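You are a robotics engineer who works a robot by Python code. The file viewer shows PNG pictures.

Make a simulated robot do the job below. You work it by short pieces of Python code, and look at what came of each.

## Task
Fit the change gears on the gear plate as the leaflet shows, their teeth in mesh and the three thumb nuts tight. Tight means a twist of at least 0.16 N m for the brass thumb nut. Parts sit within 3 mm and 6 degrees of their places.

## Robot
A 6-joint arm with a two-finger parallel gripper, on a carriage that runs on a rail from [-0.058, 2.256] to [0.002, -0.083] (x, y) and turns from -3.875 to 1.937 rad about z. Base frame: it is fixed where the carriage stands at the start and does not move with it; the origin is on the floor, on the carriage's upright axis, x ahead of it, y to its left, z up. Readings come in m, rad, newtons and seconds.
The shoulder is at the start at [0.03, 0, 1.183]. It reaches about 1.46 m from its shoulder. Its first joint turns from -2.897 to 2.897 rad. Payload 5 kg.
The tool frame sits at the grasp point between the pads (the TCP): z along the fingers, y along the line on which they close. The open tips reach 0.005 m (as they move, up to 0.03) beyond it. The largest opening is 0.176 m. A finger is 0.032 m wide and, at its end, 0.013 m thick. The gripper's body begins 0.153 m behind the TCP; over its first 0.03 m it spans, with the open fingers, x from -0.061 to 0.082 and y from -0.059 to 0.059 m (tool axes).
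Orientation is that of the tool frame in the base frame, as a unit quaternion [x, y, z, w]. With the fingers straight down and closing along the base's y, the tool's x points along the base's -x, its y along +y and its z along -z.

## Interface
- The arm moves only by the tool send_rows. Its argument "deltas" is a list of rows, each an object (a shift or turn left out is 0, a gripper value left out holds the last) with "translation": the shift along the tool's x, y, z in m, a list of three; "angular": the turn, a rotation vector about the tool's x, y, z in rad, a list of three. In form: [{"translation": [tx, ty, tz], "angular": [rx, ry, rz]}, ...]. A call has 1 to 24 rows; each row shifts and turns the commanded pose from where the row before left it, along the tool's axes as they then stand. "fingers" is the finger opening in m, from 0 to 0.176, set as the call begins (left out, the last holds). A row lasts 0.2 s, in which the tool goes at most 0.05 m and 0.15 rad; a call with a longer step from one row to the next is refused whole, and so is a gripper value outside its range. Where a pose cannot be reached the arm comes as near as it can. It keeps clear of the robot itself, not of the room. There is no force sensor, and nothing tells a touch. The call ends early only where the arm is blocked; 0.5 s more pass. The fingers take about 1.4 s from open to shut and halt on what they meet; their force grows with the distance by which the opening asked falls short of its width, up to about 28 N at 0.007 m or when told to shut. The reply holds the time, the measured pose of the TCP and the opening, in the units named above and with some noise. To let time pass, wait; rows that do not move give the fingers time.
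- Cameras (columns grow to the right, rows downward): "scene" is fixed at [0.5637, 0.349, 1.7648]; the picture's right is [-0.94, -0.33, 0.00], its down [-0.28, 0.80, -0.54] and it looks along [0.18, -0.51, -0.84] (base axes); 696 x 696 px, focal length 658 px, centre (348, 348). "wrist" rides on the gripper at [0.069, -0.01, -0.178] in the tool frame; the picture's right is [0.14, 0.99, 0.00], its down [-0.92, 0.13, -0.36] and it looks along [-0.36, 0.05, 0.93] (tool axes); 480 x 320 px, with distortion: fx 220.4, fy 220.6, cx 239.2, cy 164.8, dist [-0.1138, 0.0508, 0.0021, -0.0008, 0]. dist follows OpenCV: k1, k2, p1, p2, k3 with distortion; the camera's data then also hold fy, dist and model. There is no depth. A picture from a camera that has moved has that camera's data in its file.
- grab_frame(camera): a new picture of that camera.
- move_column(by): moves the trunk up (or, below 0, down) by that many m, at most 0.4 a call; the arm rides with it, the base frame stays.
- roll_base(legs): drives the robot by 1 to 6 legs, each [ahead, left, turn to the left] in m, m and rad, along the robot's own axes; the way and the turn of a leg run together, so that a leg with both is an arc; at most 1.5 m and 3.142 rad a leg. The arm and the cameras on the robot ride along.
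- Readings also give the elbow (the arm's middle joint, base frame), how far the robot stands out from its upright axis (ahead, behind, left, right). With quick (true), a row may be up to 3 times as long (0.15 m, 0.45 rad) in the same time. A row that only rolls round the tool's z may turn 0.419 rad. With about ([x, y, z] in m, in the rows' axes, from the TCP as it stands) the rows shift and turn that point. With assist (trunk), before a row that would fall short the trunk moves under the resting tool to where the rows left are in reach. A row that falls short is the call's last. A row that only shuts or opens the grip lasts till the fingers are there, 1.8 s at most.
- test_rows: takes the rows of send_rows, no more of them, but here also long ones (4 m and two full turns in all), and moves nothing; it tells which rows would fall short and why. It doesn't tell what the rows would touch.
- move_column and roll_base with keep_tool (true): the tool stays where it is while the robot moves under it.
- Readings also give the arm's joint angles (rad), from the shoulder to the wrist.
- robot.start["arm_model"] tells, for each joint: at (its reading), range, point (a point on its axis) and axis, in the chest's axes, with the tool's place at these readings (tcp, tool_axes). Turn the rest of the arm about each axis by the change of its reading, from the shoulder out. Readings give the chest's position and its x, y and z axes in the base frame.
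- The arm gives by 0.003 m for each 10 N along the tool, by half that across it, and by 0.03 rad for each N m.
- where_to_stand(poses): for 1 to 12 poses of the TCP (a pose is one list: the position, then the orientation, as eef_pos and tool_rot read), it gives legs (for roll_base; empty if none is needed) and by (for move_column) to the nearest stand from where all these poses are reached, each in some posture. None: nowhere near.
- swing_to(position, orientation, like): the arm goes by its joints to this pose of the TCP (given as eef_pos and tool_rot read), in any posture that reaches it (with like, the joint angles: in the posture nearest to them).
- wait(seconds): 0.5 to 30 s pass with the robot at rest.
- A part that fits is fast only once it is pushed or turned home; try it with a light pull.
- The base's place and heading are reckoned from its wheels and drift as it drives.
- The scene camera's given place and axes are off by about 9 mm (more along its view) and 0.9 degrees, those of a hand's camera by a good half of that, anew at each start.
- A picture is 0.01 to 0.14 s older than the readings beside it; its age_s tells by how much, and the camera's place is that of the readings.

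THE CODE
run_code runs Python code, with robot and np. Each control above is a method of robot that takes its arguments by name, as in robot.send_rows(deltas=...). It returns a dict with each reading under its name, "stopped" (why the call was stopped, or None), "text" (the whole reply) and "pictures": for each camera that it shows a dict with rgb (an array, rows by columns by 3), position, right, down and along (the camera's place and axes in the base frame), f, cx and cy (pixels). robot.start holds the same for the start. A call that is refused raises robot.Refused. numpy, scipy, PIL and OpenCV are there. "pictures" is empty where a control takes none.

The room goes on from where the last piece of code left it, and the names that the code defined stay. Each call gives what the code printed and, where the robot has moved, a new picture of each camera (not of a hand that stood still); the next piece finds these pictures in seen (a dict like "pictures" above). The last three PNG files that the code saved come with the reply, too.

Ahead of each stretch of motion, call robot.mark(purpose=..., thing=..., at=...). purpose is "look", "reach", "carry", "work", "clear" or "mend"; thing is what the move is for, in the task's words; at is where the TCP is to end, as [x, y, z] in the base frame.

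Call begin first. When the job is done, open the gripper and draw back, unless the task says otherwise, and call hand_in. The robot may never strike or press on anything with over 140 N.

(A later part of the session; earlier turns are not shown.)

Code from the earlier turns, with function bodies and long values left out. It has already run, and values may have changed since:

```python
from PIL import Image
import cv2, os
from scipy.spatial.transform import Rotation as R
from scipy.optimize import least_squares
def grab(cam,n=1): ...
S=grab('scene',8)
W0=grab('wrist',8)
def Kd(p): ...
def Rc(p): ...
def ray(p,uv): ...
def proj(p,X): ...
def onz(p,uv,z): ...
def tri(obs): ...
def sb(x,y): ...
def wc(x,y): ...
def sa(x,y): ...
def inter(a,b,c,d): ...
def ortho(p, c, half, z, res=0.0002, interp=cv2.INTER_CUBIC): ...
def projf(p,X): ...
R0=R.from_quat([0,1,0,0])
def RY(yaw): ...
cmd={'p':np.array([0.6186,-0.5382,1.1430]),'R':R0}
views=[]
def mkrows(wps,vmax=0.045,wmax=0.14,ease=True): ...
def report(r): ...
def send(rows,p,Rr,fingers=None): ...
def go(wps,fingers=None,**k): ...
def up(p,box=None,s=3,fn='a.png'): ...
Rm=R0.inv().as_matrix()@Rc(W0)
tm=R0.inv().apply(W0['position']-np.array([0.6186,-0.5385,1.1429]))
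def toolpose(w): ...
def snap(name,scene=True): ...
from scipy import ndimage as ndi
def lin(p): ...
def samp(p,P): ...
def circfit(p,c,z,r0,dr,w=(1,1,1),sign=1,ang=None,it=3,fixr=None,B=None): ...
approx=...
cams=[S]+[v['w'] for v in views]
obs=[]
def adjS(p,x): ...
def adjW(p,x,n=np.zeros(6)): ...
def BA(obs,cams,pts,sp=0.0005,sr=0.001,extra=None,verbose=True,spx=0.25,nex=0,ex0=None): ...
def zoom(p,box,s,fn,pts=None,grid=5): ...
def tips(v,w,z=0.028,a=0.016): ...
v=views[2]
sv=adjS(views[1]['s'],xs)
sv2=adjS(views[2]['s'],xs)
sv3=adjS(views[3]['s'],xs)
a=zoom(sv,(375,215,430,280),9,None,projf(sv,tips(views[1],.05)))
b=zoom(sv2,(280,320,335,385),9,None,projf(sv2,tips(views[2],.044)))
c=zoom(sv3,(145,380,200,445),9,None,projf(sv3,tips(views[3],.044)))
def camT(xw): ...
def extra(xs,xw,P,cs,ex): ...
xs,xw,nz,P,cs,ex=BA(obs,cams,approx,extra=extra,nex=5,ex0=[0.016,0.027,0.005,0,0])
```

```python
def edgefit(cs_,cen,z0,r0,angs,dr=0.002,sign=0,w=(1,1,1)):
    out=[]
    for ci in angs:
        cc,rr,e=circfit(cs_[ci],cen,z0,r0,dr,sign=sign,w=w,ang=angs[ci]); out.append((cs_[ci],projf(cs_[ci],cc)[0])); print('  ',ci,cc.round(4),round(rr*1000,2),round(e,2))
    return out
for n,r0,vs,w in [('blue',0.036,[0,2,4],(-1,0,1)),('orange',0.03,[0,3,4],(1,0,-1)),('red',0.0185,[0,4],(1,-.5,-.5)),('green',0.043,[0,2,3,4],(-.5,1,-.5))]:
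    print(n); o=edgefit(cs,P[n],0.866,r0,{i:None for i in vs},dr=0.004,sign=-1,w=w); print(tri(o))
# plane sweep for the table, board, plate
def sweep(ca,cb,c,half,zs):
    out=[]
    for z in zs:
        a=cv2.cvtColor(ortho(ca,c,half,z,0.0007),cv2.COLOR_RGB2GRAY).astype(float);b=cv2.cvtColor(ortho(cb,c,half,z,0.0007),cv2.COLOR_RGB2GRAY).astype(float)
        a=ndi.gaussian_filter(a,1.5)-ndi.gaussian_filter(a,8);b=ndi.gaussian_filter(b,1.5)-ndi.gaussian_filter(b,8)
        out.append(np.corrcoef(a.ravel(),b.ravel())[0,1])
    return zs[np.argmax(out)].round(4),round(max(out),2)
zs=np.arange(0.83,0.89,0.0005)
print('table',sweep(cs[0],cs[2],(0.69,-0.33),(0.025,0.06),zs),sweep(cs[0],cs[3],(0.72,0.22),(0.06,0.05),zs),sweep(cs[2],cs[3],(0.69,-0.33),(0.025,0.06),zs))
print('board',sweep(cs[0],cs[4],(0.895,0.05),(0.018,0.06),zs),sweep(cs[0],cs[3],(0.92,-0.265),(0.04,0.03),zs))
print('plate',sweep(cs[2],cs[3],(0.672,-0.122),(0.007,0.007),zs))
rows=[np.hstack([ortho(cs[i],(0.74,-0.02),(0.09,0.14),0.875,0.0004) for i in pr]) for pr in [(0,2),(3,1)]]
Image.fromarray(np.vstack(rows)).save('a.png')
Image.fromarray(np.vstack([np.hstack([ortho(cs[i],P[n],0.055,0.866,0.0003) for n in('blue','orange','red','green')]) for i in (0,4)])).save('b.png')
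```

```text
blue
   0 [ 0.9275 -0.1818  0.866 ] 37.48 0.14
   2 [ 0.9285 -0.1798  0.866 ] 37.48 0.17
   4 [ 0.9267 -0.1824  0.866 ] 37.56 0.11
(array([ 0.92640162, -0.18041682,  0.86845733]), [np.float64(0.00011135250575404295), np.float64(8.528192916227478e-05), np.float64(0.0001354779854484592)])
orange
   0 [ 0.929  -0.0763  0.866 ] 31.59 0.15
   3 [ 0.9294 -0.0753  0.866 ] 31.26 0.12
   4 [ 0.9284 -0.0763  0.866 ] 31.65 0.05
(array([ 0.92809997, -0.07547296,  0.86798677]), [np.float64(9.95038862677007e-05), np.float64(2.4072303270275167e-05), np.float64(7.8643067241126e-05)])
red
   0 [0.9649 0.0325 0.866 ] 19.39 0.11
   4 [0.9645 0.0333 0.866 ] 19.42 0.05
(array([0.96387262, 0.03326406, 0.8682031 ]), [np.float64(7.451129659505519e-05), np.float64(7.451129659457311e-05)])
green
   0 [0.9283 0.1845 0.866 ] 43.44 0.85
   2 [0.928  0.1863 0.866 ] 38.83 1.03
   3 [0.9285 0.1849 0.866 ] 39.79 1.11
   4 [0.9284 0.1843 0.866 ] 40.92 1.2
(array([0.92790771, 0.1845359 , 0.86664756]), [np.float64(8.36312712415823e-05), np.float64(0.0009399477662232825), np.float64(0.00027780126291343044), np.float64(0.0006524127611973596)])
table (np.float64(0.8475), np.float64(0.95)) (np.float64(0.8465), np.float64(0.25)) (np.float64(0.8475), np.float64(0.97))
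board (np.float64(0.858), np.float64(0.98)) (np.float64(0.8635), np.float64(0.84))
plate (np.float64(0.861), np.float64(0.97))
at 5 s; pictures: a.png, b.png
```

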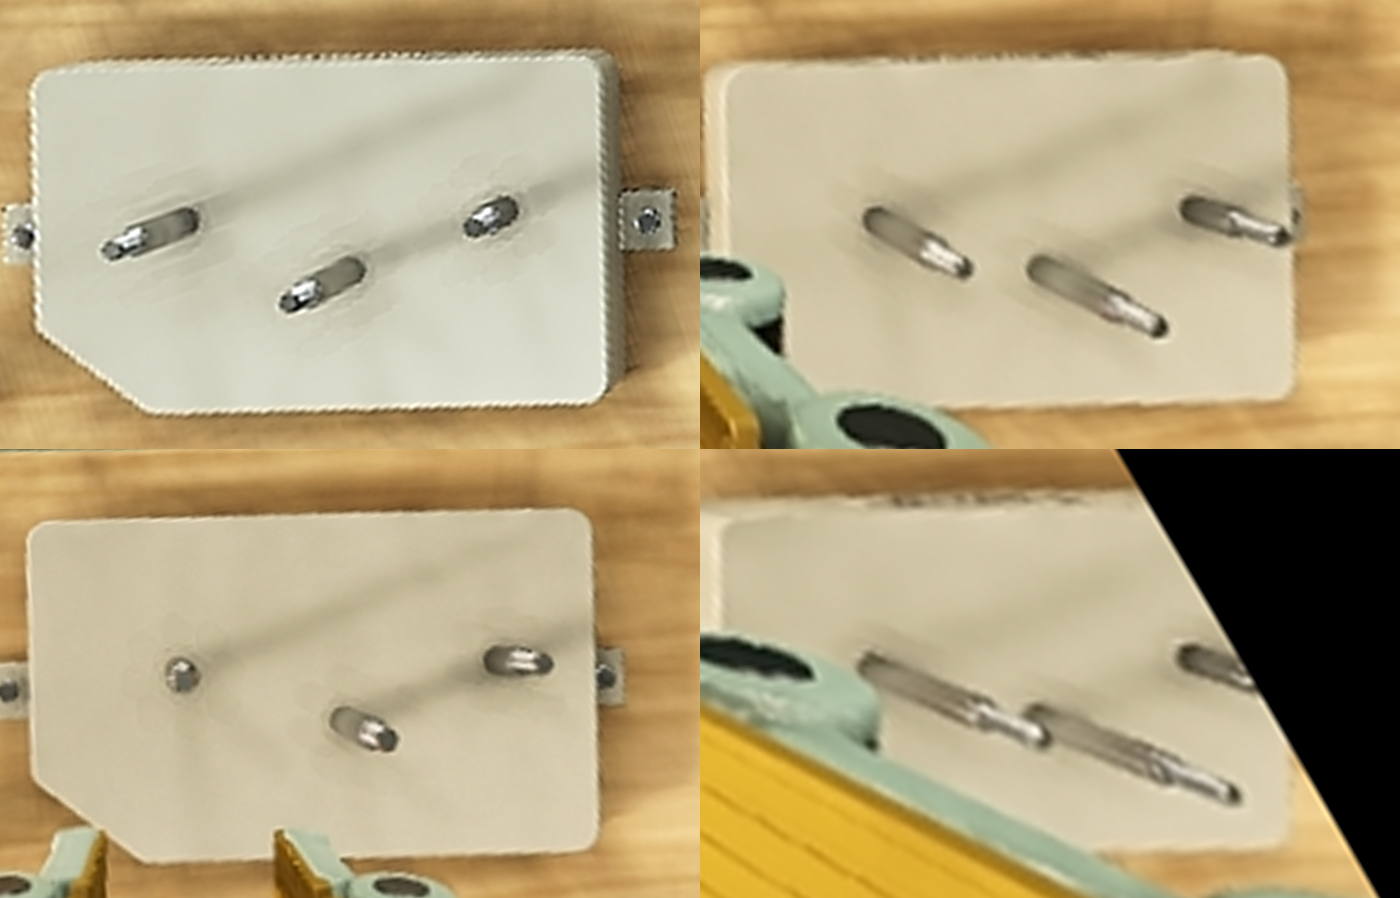

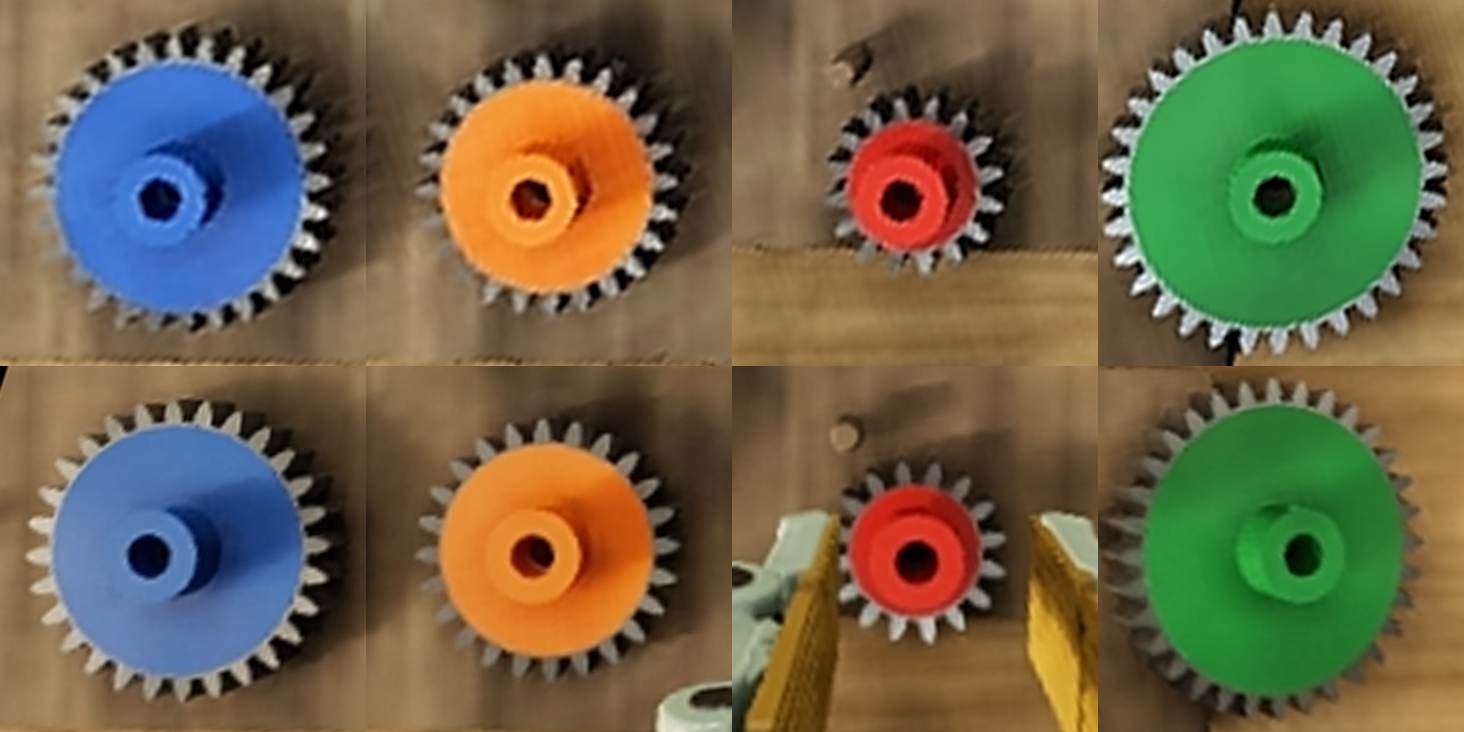

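```python
TIP=0.0305
r=go([((0.9639,0.0325,0.925),R0,0.02),((0.9639,0.0325,0.902),R0,0.012)])
v=snap('atred'); c=adjW(v['w'],xw)
cc,rr,e=circfit(c,P['red'],0.878,0.006,0.002,sign=0); print(cc,rr,e, 'in tool',v['tR'].inv().apply(cc-v['tp']))
zoom(v['w'],(170,110,310,220),9,'a.png')
zoom(v['s'],(130,380,220,470),10,'b.png')
```

```text
t 6.3 pos [0.9644, 0.0335, 0.9024] err mm [0.5 1.  0.4] rot err [ 0.    -0.002 -0.004] w 0.0436 j7 0.038 stopped None
4 atred cam-derived [0.9653 0.0342 0.9043] err mm [1.4 1.7 2.3] rot err [ 0.0019 -0.0025 -0.0039]
[0.96388443 0.03393208 0.878     ] 0.00626184293522045 0.07924982578912218 in tool [ 0.00146355 -0.00028463  0.02628981]
at 6 s; pictures: scene, wrist, a.png, b.png
```

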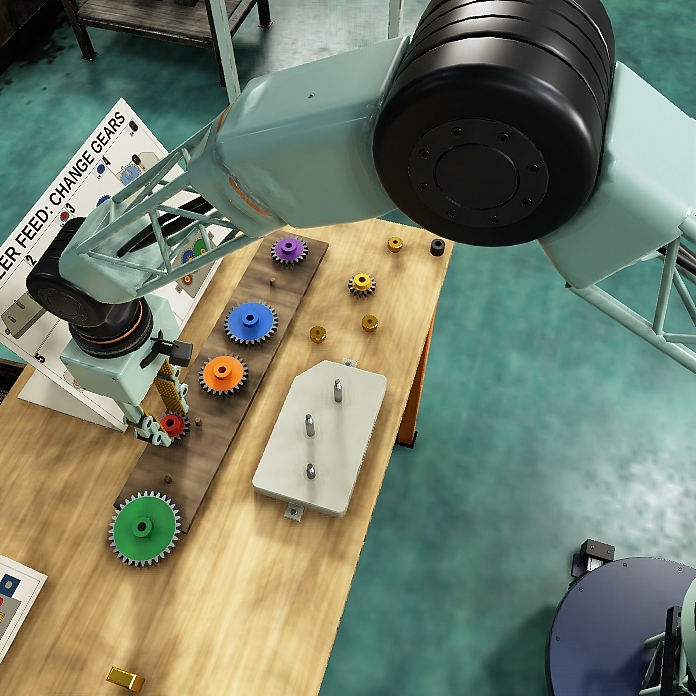

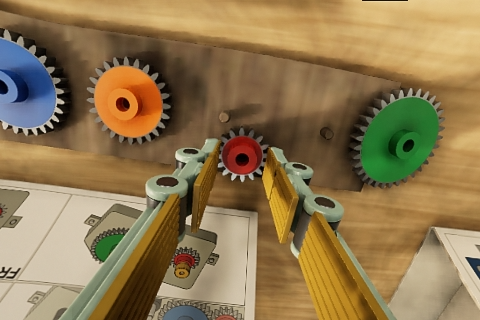

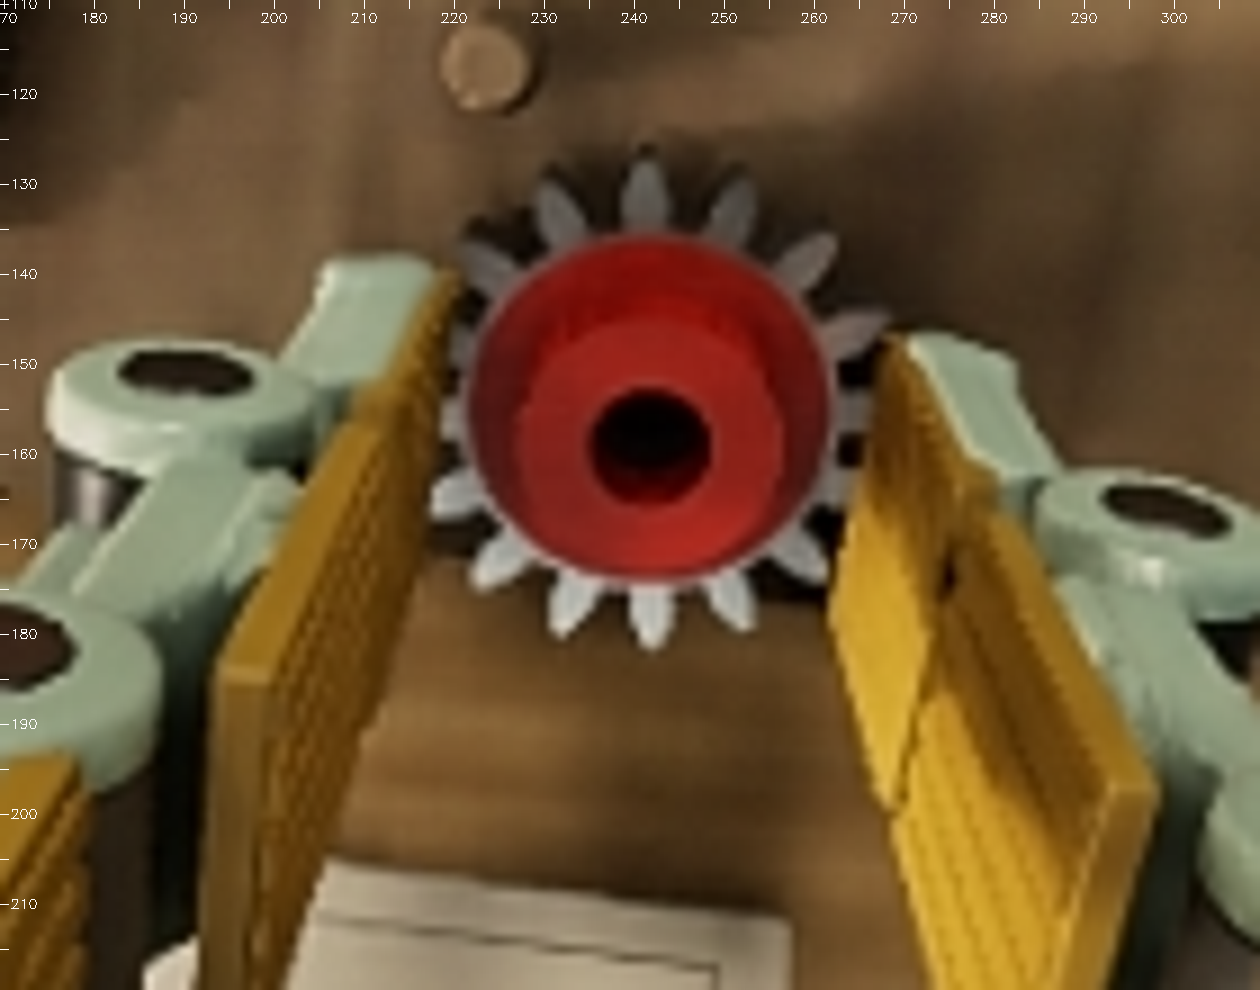

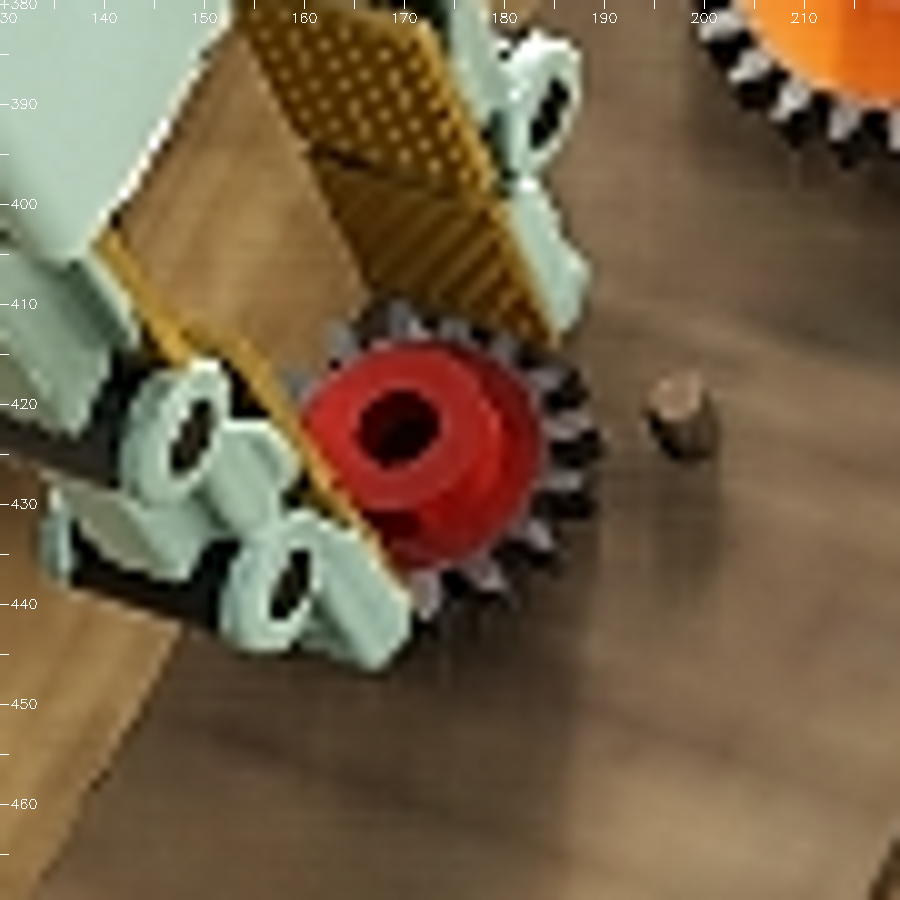

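```python
sv=adjS(v['s'],xs); print(projf(sv,tips(v,.0434,TIP,0.0156)))
Z={'translation':[0,0,0],'angular':[0,0,0]}
def grip(w,n=1):
    return send([Z]*n,cmd['p'],cmd['R'],w)
r=go([((0.9627,0.0325,0.8985),R0)])
r=grip(0.0)
v=snap('redgrip'); c=adjW(v['w'],xw)
cc,rr,e=circfit(c,P['red'],0.878,0.006,0.002,sign=0); print(cc,rr,e, 'in tool',v['tR'].inv().apply(cc-v['tp']))
zoom(v['w'],(170,110,310,220),9,'a.png')
```

```text
[[184.65243919 414.49176803]
 [166.23961314 408.49751408]
 [171.35002847 439.47628555]
 [152.60925259 433.20282207]]
t 6.7 pos [0.9638, 0.0337, 0.8992] err mm [1.1 1.2 0.7] rot err [ 0.    -0.002 -0.004] w 0.0431 j7 0.037 stopped None
t 7.7 pos [0.9637, 0.0338, 0.8988] err mm [1.  1.3 0.3] rot err [ 0.    -0.002 -0.002] w 0.0266 j7 0.038 stopped None
5 redgrip cam-derived [0.9635 0.0333 0.8991] err mm [0.8 0.8 0.6] rot err [ 0.0013 -0.0027 -0.0027]
[0.96242863 0.03337655 0.878     ] 0.006151213104151208 0.007915175187367687 in tool [1.14156799e-03 6.94911000e-07 2.11014193e-02]
at 8 s; pictures: scene, wrist, a.png
```

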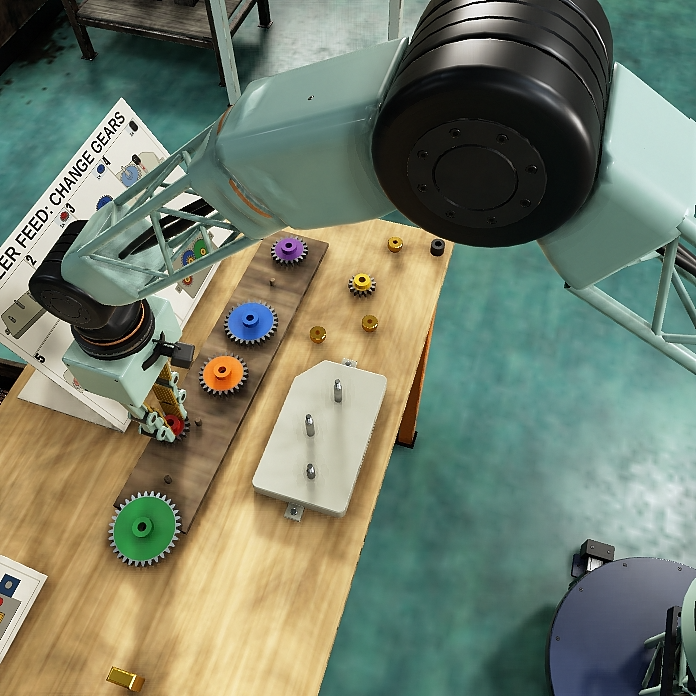

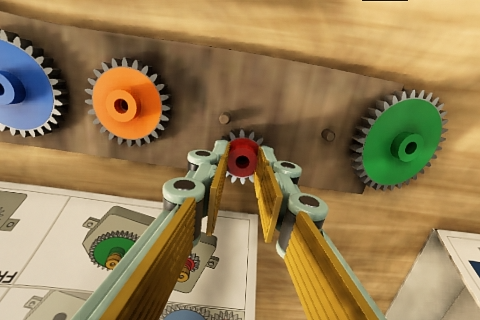

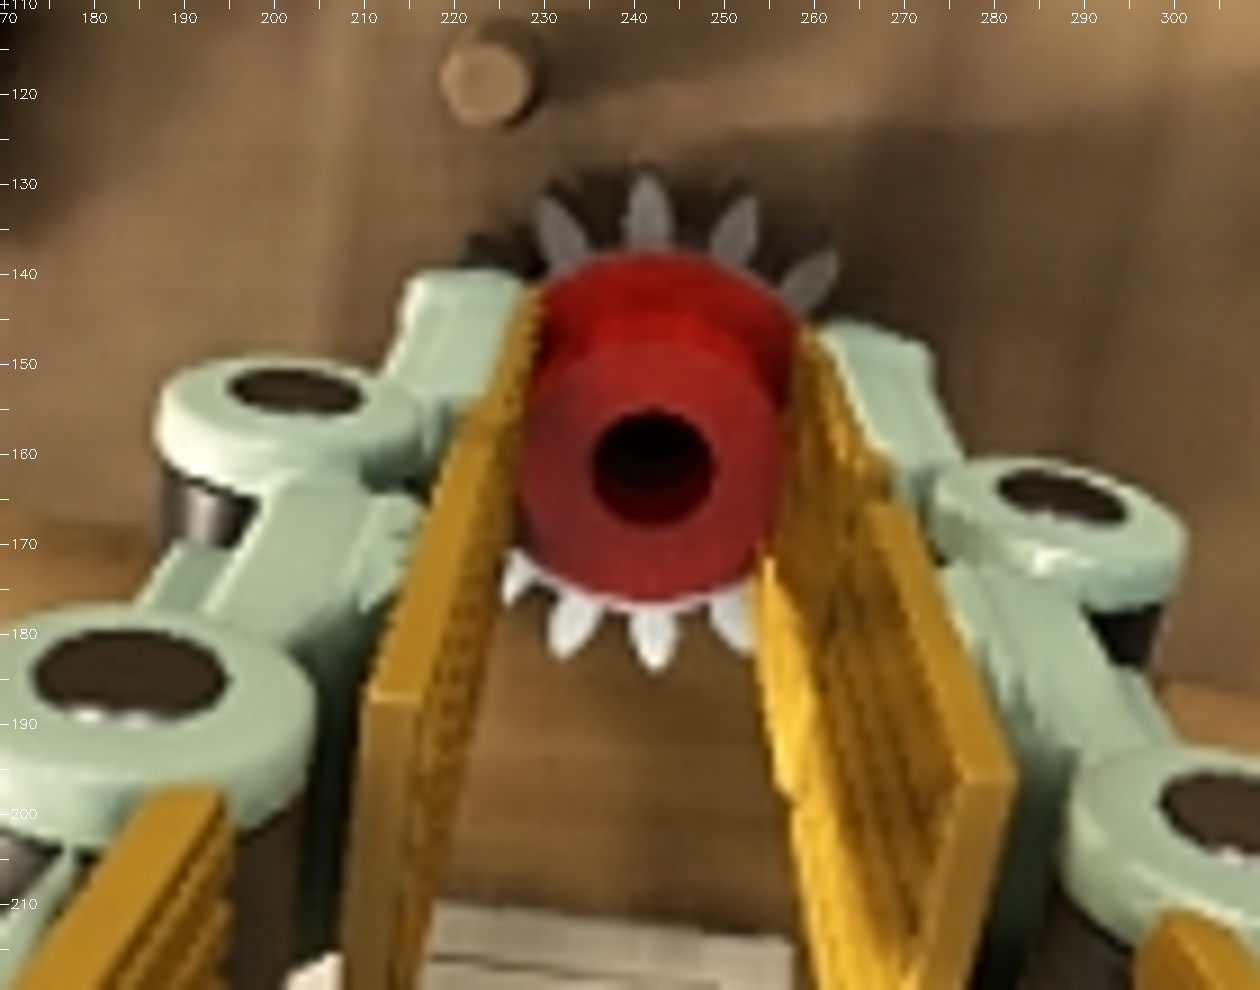

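```python
robot.mark(purpose='carry',thing='red gear',at=[0.734,0.041,0.915])
r=go([((0.9627,0.0325,0.925),R0,0.02),((0.94,0.034,0.958),R0),((0.88,0.036,0.972),R0),((0.77,0.040,0.972),R0),((0.7355,0.0411,0.960),R0,0.02)])
v=snap('red_over_s1'); up(v['w'])
```

```text
t 10.2 pos [0.7353, 0.0412, 0.9614] err mm [-0.2  0.1  1.4] rot err [ 0.    -0.002 -0.002] w 0.0252 j7 0.061 stopped None
6 red_over_s1 cam-derived [0.7355 0.0426 0.9609] err mm [-0.   1.5  0.9] rot err [ 0.0004 -0.0035 -0.0027]
at 10 s; pictures: scene, wrist, a.png
```

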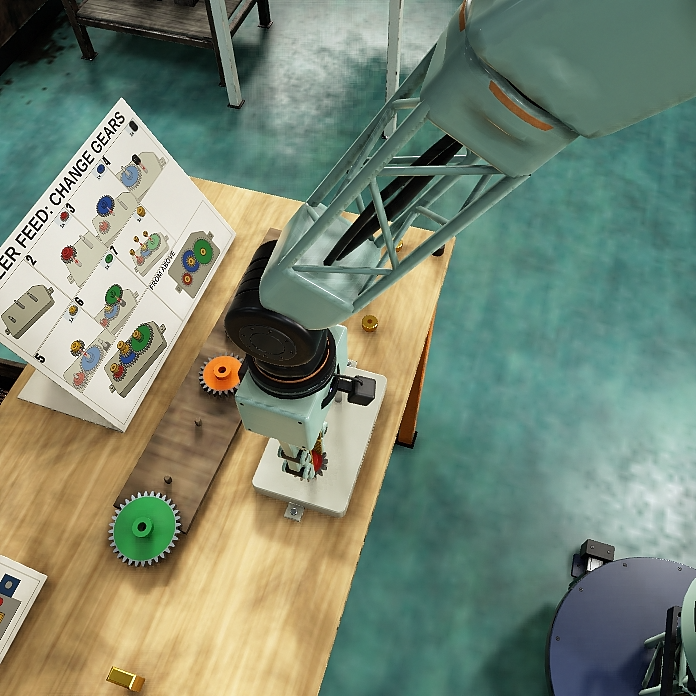

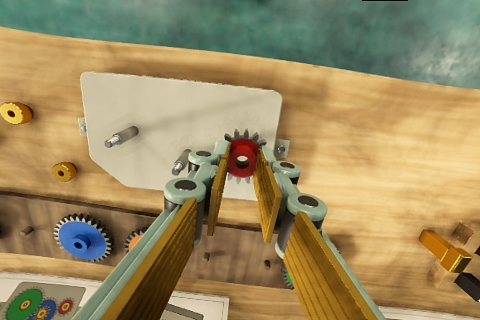

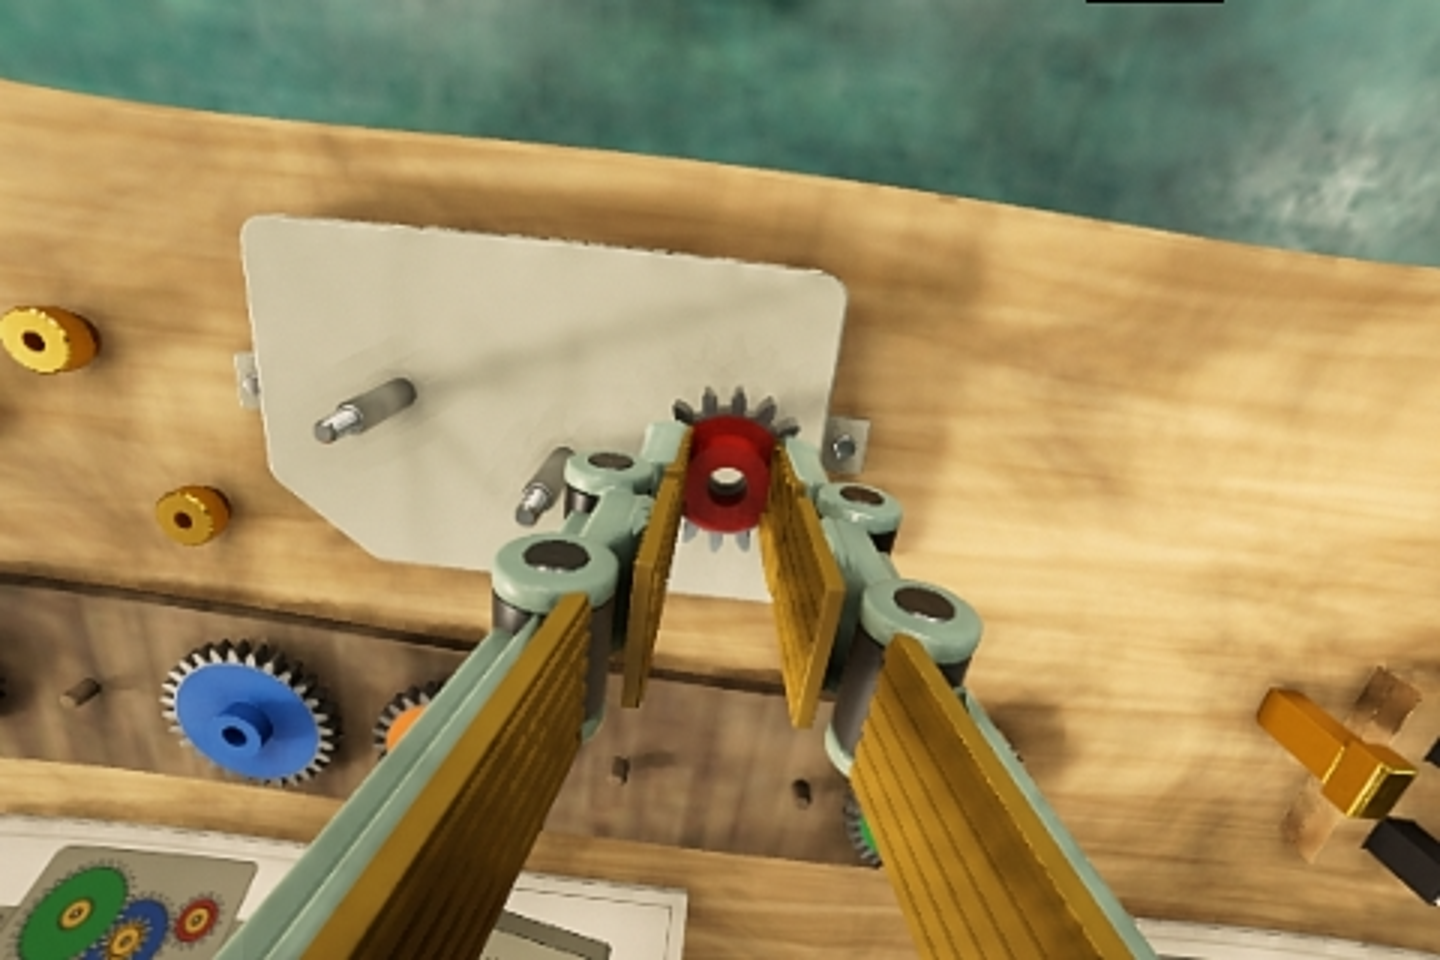

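```python
a=zoom(views[5]['w'],(212,120,277,195),11,None); b=zoom(views[6]['w'],(212,120,277,195),11,None)
Image.fromarray(np.hstack([a,b])).save('a.png')
c=adjW(v['w'],xw)
Image.fromarray(np.hstack([ortho(c,P[n],0.02,P[n][2],0.00015) for n in('s2','s3','nut2','nut3','blue')])).save('b.png')
zoom(v['w'],(90,110,200,185),12,'c.png',projf(c,[P['s2'],P['s3']]))
```

```text
at 10 s; pictures: a.png, b.png, c.png
```

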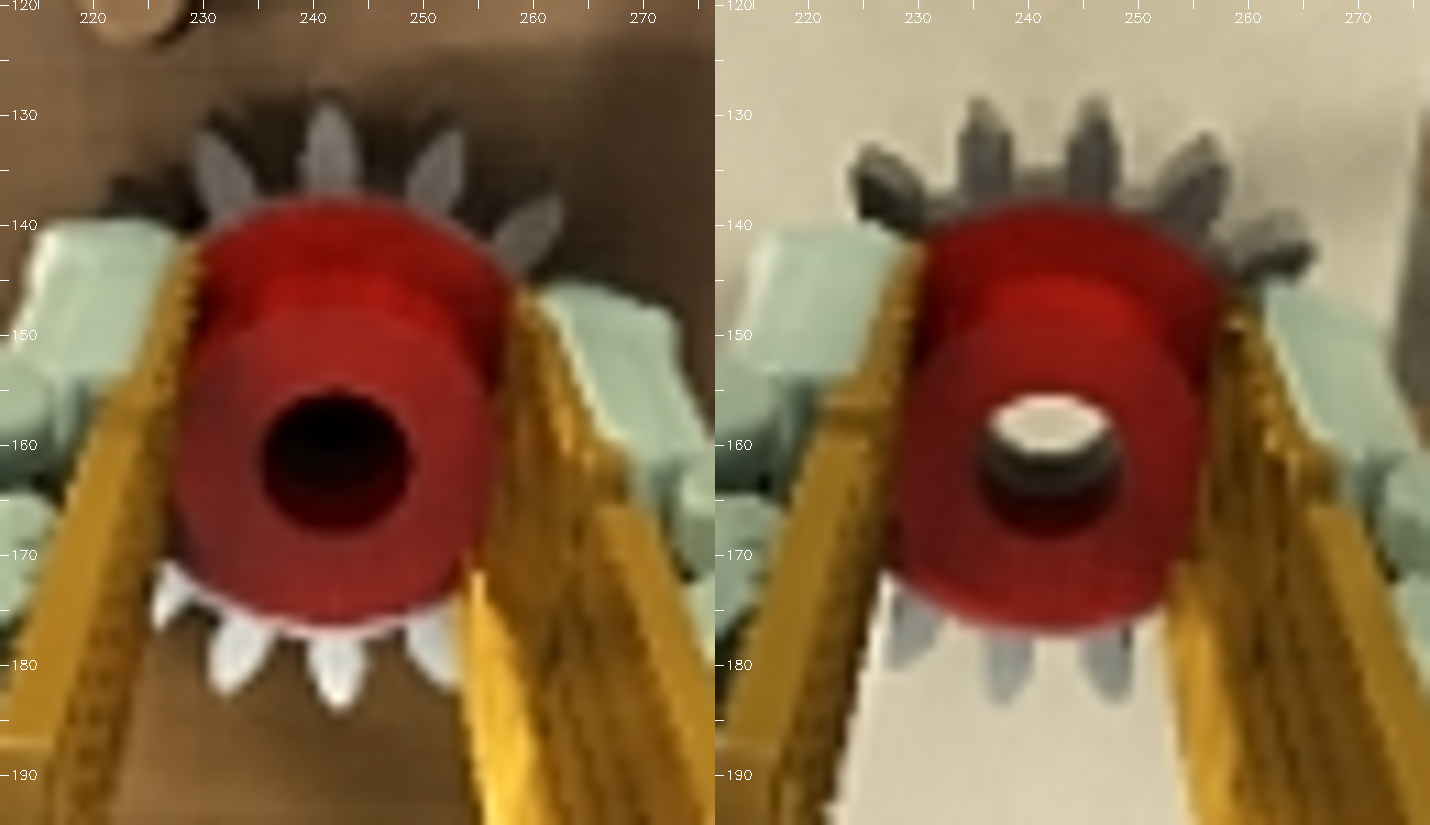

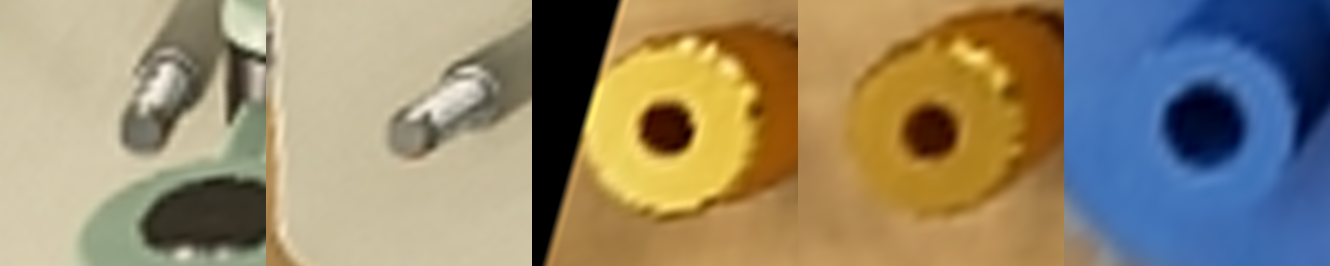

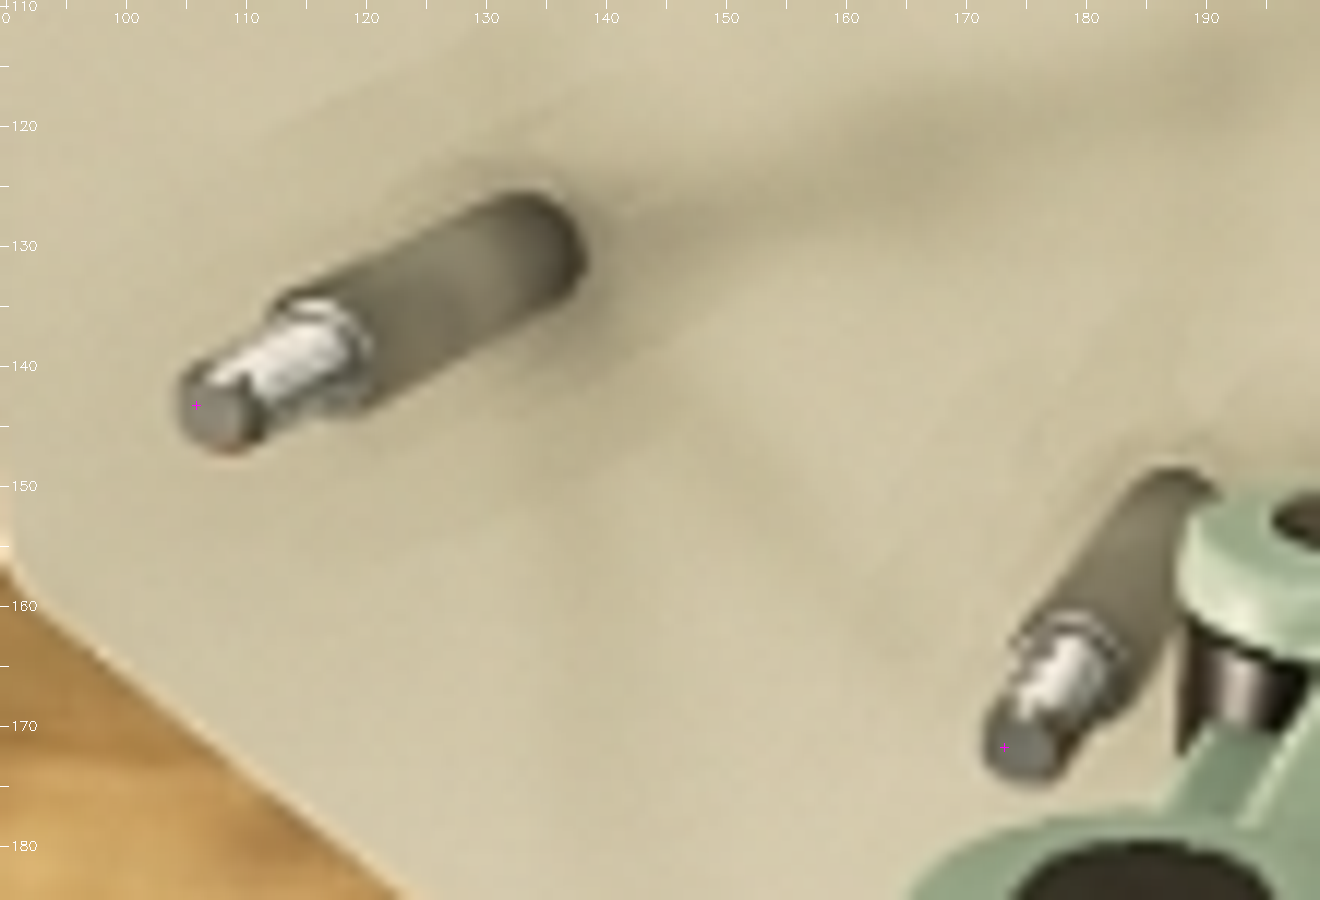

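```python
cams=[S]+[v['w'] for v in views]   # index = view index+1
def addbore(ci,n,c,kind='bore'):
    if n.startswith('nut'): cc,rr,e=circfit(c,P[n],P[n][2],0.004,0.003,w=(0,1,0))
    else: cc,rr,e=circfit(c,P[n],P[n][2],0.006,0.003,sign=0)
    print(ci,n,((cc-P[n])*1000).round(1),round(rr*1000,2),round(e,2)); return (ci,n,projf(c,cc)[0],1 if e<0.2 else .4)
for ci,ns in [(5,['orange','green','red']),(6,['orange','green']),(7,['blue','nut2','nut3'])]:
    for n in ns: obs.append(addbore(ci,n,adjW(cams[ci],xw)))
obs+=[(7,'s3',np.array([107.6,143.8]),.7),(7,'s2',np.array([174.6,171.8]),.7)]
xs,xw,nz,P,cs,ex=BA(obs,cams,P,sp=0.0008,extra=extra,nex=5,ex0=ex)
def und(p,uv):
    K,d=Kd(p); x=cv2.undistortPointsIter(np.array(uv,float).reshape(-1,1,2),K,d,None,None,(3,50,1e-10)).reshape(-1,2)
    return np.c_[x,np.ones(len(x))]
def backp(p,xn,z):
    d=xn@Rc(p).T; o=np.array(p['position']); return o[:2]+d[:,:2]*((z-o[2])/d[:,2])[:,None]
# initial plate outline from the top-down view (picture of before: centre .74,-.02; 0.4 mm/px; z .875)
def o2w(u,v_): return np.array([0.65+(v_-450+.5)*.0004,-0.16+(u+.5)*.0004])
PL=np.array([o2w(27,522),o2w(590,508),o2w(600,848),o2w(148,863),o2w(32,778)])
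print(PL)
for ci in (0,2,3,7):
    print(ci,cs[ci]['position'].round(3))
rows=[np.hstack([ortho(cs[i],(0.74,-0.02),(0.09,0.14),0.873,0.0004) for i in pr]) for pr in [(0,2),(3,7)]]
Image.fromarray(np.vstack(rows)).save('a.png')
```

```text
5 orange [-0.3  0.2  0. ] 6.19 0.07
5 green [-0.3  1.4  0. ] 5.71 0.28
5 red [-0.1  0.6  0. ] 6.27 0.06
6 orange [-1.3  0.5  0. ] 6.13 0.06
6 green [-1.3 -0.7  0. ] 5.75 0.14
7 blue [-1.1  1.1  0. ] 6.14 0.11
7 nut2 [-0.7  0.2  0. ] 4.06 0.07
7 nut3 [-0.2 -0.1  0. ] 4.06 0.04
cost 21.72074991568377 scene [-0.0029 -0.0002  0.0023  0.01   -0.0095 -0.0095] 
wrist [ 0.0002 -0.0006  0.0142  0.0068 -0.0058 -0.0035] sd [0.0006 0.0004 0.0014 0.0017 0.0026 0.0012]
[[ 0.2  0.7  0.2  0.2 -0.1  0.1]
 [-0.2 -0.8 -0.1 -0.1  0.1 -0.5]
 [ 0.6  0.7  0.7 -0.4  0.2 -0.2]
 [-0.2  0.2 -0.6  0.1  0.   0.2]
 [ 0.1 -0.3 -0.9 -0.1 -0.   0. ]
 [ 0.9  0.1  0.6  0.1  0.  -0. ]
 [ 0.1 -0.5  0.2  0.  -0.5  0.4]]
ex [ 0.0156  0.031   0.0046 -0.0003  0.0002] [0.0002 0.0013 0.001  0.0002 0.0005]
spacer [ 0.6748 -0.4411  0.8684] [(0, -0.1, 0.0), (1, 0.0, 0.0), (2, -0.1, -0.1)]
nut1 [ 0.7491 -0.4227  0.8662] [(0, -0.0, -0.0), (1, 0.2, 0.0), (2, -0.0, -0.0), (3, -0.1, 0.0)]
nut2 [ 0.7389 -0.244   0.8662] [(0, 0.1, -0.0), (2, 0.1, -0.0), (3, -0.1, -0.2), (7, 0.0, 0.1)]
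nut3 [ 0.8129 -0.1954  0.8663] [(0, 0.3, 0.0), (3, -0.3, 0.2), (7, 0.2, -0.0)]
yellow [ 0.7782 -0.3215  0.8682] [(0, -0.0, -0.0), (1, 0.0, -0.0), (3, -0.0, -0.0)]
purple [ 0.9232 -0.3459  0.878 ] [(0, 0.1, -0.1), (1, 0.1, 0.1), (3, 0.0, 0.0)]
blue [ 0.9257 -0.1804  0.878 ] [(0, 0.0, 0.0), (1, -0.0, -0.1), (2, 0.1, -0.1), (4, 0.1, 0.0), (7, -0.1, 0.2)]
orange [ 0.9276 -0.0753  0.878 ] [(0, 0.1, -0.1), (3, 0.0, -0.2), (4, 0.0, 0.0), (5, 0.0, 0.0), (6, -0.0, 0.0)]
red [0.9635 0.0335 0.878 ] [(0, -0.1, 0.1), (4, -0.0, -0.0), (5, -0.0, -0.1)]
green [0.9277 0.1865 0.8763] [(0, 0.0, 0.0), (2, 0.0, 0.1), (3, -0.0, -0.0), (4, 0.0, -0.1), (5, -0.3, -0.0), (6, 0.0, 0.0)]
s1 [0.7343 0.0415 0.9069] [(0, 0.1, -0.0), (2, -0.1, -0.0), (3, 0.1, 0.1)]
s2 [ 0.7587 -0.0212  0.9279] [(0, 0.0, -0.0), (1, -0.1, 0.1), (2, -0.2, 0.1), (3, 0.4, 0.1), (7, -0.1, -0.1)]
s3 [ 0.7386 -0.0877  0.928 ] [(0, 0.3, 0.2), (1, -0.0, 0.1), (2, -0.4, 0.2), (3, 0.6, 0.9), (7, -0.2, -0.3)]
[[ 0.679  -0.149 ]
 [ 0.6734  0.0762]
 [ 0.8094  0.0802]
 [ 0.8154 -0.1006]
 [ 0.7814 -0.147 ]]
0 [0.561 0.349 1.767]
2 [ 0.631 -0.279  1.234]
3 [ 0.723 -0.098  1.175]
7 [0.665 0.031 1.124]
at 10 s; pictures: a.png
```

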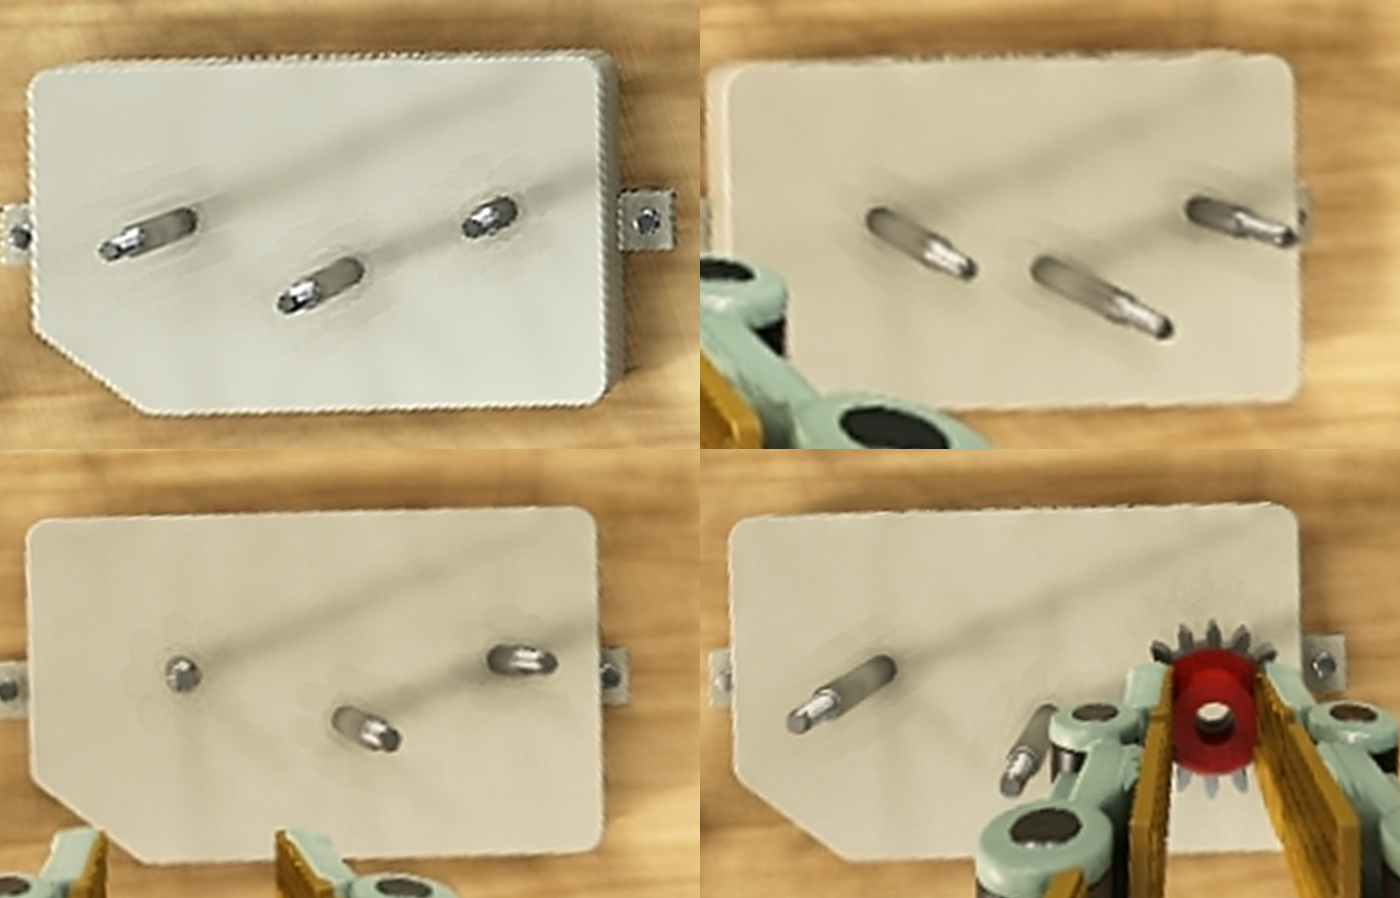

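```python
ZT=0.8478
def lines_from(PL):
    L=[];c=PL.mean(0)
    for i in range(5):
        a,b=PL[i],PL[(i+1)%5];t=(b-a)/np.linalg.norm(b-a);n=np.array([t[1],-t[0]])
        if n@(a-c)<0:n=-n
        L.append([np.arctan2(n[1],n[0]),n@(a-PC)])
    return np.array(L)
PC=np.array([0.745,-0.035]); L=lines_from(PL)
def plate_edges(p,L,zp,srch=0.003):
    out=[]
    for i in range(5):
        n=np.array([np.cos(L[i,0]),np.sin(L[i,0])]); a,b=PL[i],PL[(i+1)%5]; ln=np.linalg.norm(b-a)
        side=n@(p['position'][:2]-PC)-L[i,1]
        if side>-0.002 and i!=0: continue
        z=zp if side<0 else ZT
        if i==0 and side>0: continue
        ss=np.arange(0.012,ln-0.012,0.003); Q=a+np.outer(ss,(b-a)/ln); Q=Q+np.outer(L[i,1]-(Q-PC)@n,n)
        if i in(1,4): Q=Q[abs(Q[:,0]-0.737)>0.017]
        ds=np.arange(-srch-0.002,srch+0.002,0.0001)
        G=Q[:,None,:]+ds[None,:,None]*n; G=np.concatenate([G,np.full(G.shape[:2]+(1,),z)],-1)
        I=samp(p,G); g=-ndi.gaussian_filter1d(I[...,2],2,axis=1,order=1,mode='nearest'); k=g[:,20:-20].argmax(1)+20
        uv=projf(p,G[np.arange(len(Q)),k]); Hh,Ww=p['rgb'].shape[:2]
        ins=I[np.arange(len(Q)),k-20];ou=I[np.arange(len(Q)),k+19]
        ok=(k>20)&(k<len(ds)-21)&(uv[:,0]>3)&(uv[:,0]<Ww-4)&(uv[:,1]>3)&(uv[:,1]<Hh-4)
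        ok&=(ins[:,2]>0.7*ins[:,0])&(ins[:,0]>110)&(ins[:,1]<ins[:,0]*1.04)&(ou[:,2]<0.66*ou[:,0])&(ou[:,2]>0.25*ou[:,0])&(ins[:,2]-ou[:,2]>20)
        if ok.sum()>2: out.append((i,und(p,uv[ok]),uv[ok]))
    return out
def plate_res(p,E,L,zp):
    r=[]
    for i,xn,uv in E:
        n=np.array([np.cos(L[i,0]),np.sin(L[i,0])]); r.append((backp(p,xn,zp)-PC)@n-L[i,1])
    return np.concatenate(r) if r else np.zeros(0)
def stud_sd(p,Q,xy,zp,zsh,ztop,rs,rt):
    # Q in plane zp; distance scaled to the local height
    o=np.array(p['position']); best=np.full(len(Q),1.)
    zz=np.r_[np.linspace(zp,zsh-0.0008,40),zsh,np.linspace(zsh,ztop-0.001,20),ztop]; rr=np.r_[np.full(40,rs),rs-0.0008,np.full(20,rt),rt-0.001]
    s=(o[2]-zz)/(o[2]-zp)
    D=np.linalg.norm(o[:2]+(Q[:,None,:]-o[:2])*s[None,:,None]-xy,axis=-1)-rr
    return D.min(1)
def stud_edges(p,xy,zp,zsh,ztop,rs,rt,keep=None):
    o=np.array(p['position']); ct=o[:2]+(xy-o[:2])*(o[2]-zp)/(o[2]-ztop)
    lo=np.minimum(xy,ct)-0.009;hi=np.maximum(xy,ct)+0.009
    X,Y=np.meshgrid(np.arange(lo[0],hi[0],0.0003),np.arange(lo[1],hi[1],0.0003),indexing='ij')
    D=stud_sd(p,np.c_[X.ravel(),Y.ravel()],xy,zp,zsh,ztop,rs,rt).reshape(X.shape)
    cn=max(cv2.findContours((D<0).astype(np.uint8),cv2.RETR_EXTERNAL,cv2.CHAIN_APPROX_NONE)[0],key=len)[::4,0]
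    gx,gy=np.gradient(D); Q=np.c_[X[cn[:,1],cn[:,0]],Y[cn[:,1],cn[:,0]]]; N=np.c_[gx[cn[:,1],cn[:,0]],gy[cn[:,1],cn[:,0]]];N/=np.linalg.norm(N,axis=1)[:,None]
    ds=np.arange(-0.002,0.0036,0.0001); G=Q[:,None]+ds[None,:,None]*N[:,None]; G=np.concatenate([G,np.full(G.shape[:2]+(1,),zp)],-1)
    I=samp(p,G); g=ndi.gaussian_filter1d(I[...,:2].mean(-1),2,axis=1,order=1,mode='nearest'); k=g[:,:40].argmax(1); ar=np.arange(len(Q))
    ou=I[:,-1]; ok=(k>0)&(k<39)&(g[ar,k]>1.5)&(ou[:,2]>0.7*ou[:,0])&(ou[:,0]>120)&(ou[:,1]<ou[:,0]*1.04)
    uv=projf(p,G[ar,k])[ok]
    return und(p,uv),uv
SN=['s1','s2','s3']
G0=dict(zp=0.873,z1=0.907,z2=0.928,lt=0.014,rs=0.0057,rt=0.004)
def sgeo(g,n): zt=g['z1'] if n=='s1' else g['z2']; return g['zp'],zt-g['lt'],zt,g['rs'],g['rt']
SX={n:P[n][:2].copy() for n in SN}
sviews={0:SN,2:SN,3:SN,7:['s2','s3']}; pviews=[0,2,3,7]
keys=list(G0); G=dict(G0)
def fullfit():
    global xs,xw,nz,P,cs,ex,G,L,SX,SE,PE
    SE={(ci,n):stud_edges(cs[ci],SX[n],*sgeo(G,n)) for ci in sviews for n in sviews[ci]}
    PE={ci:plate_edges(cs[ci],L,G['zp']) for ci in pviews}
    def ex2(xs,xw,P_,cs_,e):
        P_=dict(P_); P_['s2']=P_['s3']=np.zeros(3)
        r=[np.array(extra(xs,xw,P_,cs_,e[:5]))]
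        g=dict(zip(keys,e[5:11])); sx=e[11:17].reshape(3,2); L_=e[17:27].reshape(5,2)
        for (ci,n),(xn,uv) in SE.items():
            r.append(stud_sd(cs_[ci],backp(cs_[ci],xn,g['zp']),sx[SN.index(n)],*sgeo(g,n))/(0.0009 if ci==0 else 0.0006))
        for ci,E in PE.items(): r.append(plate_res(cs_[ci],E,L_,g['zp'])/(0.0009 if ci==0 else 0.0006))
        r.append([(L_[0,0]-L[0,0])/0.05,(L_[0,1]-L[0,1])/0.005])
        return np.concatenate(r)
    e0=np.r_[ex[:5],[G[k] for k in keys],np.ravel([SX[n] for n in SN]),L.ravel()]
    ob=[o for o in obs if o[1] not in SN]
    xs,xw,nz,P2,cs,ex=BA(ob,cams,{k:P[k] for k in P if k not in SN},sp=0.0008,extra=ex2,nex=27,ex0=e0,verbose=False)
    P.update(P2); G=dict(zip(keys,ex[5:11])); SX=dict(zip(SN,ex[11:17].reshape(3,2))); L=ex[17:27].reshape(5,2)
    print(xs.round(4),xw.round(4),ex[:5].round(4)); print({k:round(x,4) for k,x in G.items()},{k:x.round(4) for k,x in SX.items()}); print(L.round(4)); print((nz*1000).round(1))
import time;t0=time.time()
fullfit(); print(time.time()-t0)
ims=[]
for ci in (2,3,7):
    uv=np.vstack([SE[k][1] for k in SE if k[0]==ci]+[e[2] for e in PE[ci]]); b=(int(uv[:,0].min())-5,int(uv[:,1].min())-25,int(uv[:,0].max())+8,int(uv[:,1].max())+5)
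    im=zoom(cs[ci],b,7,None,grid=0)
    for u,v_ in uv: cv2.circle(im,(int((u-b[0]+.5)*7),int((v_-b[1]+.5)*7)),1,(255,0,255),-1)
    Image.fromarray(im).save('abc'[(2,3,7).index(ci)]+'.png')
```

```text
[-0.0008 -0.001   0.0035  0.0108 -0.0067 -0.0093] [-0.     -0.0007  0.0142  0.0063 -0.005  -0.003 ] [ 0.0156  0.031   0.0046 -0.0003  0.0002]
{'zp': np.float64(0.872), 'z1': np.float64(0.9074), 'z2': np.float64(0.928), 'lt': np.float64(0.0159), 'rs': np.float64(0.0059), 'rt': np.float64(0.0042)} {'s1': array([0.7343, 0.041 ]), 's2': array([ 0.7586, -0.021 ]), 's3': array([ 0.7388, -0.0876])}
[[-3.118   0.0699]
 [ 1.5938  0.1155]
 [ 0.0237  0.0693]
 [-0.6371  0.0969]
 [-1.5456  0.1132]]
[[ 0.1  0.8  0.2  0.2 -0.1  0.3]
 [-0.1 -1.1  0.1  0.6  0.6 -0.6]
 [ 0.7  1.1  0.4 -1.5  0.3 -0.1]
 [-0.3  0.2 -0.6 -0.1  0.   0.3]
 [-0.1 -0.3 -0.9 -0.1 -0.   0. ]
 [ 0.7  0.1  0.5  0.1  0.  -0. ]
 [ 0.5 -0.7  0.4  0.5 -1.1 -0.1]]
18.79955530166626
at 10 s; pictures: a.png, b.png, c.png
```

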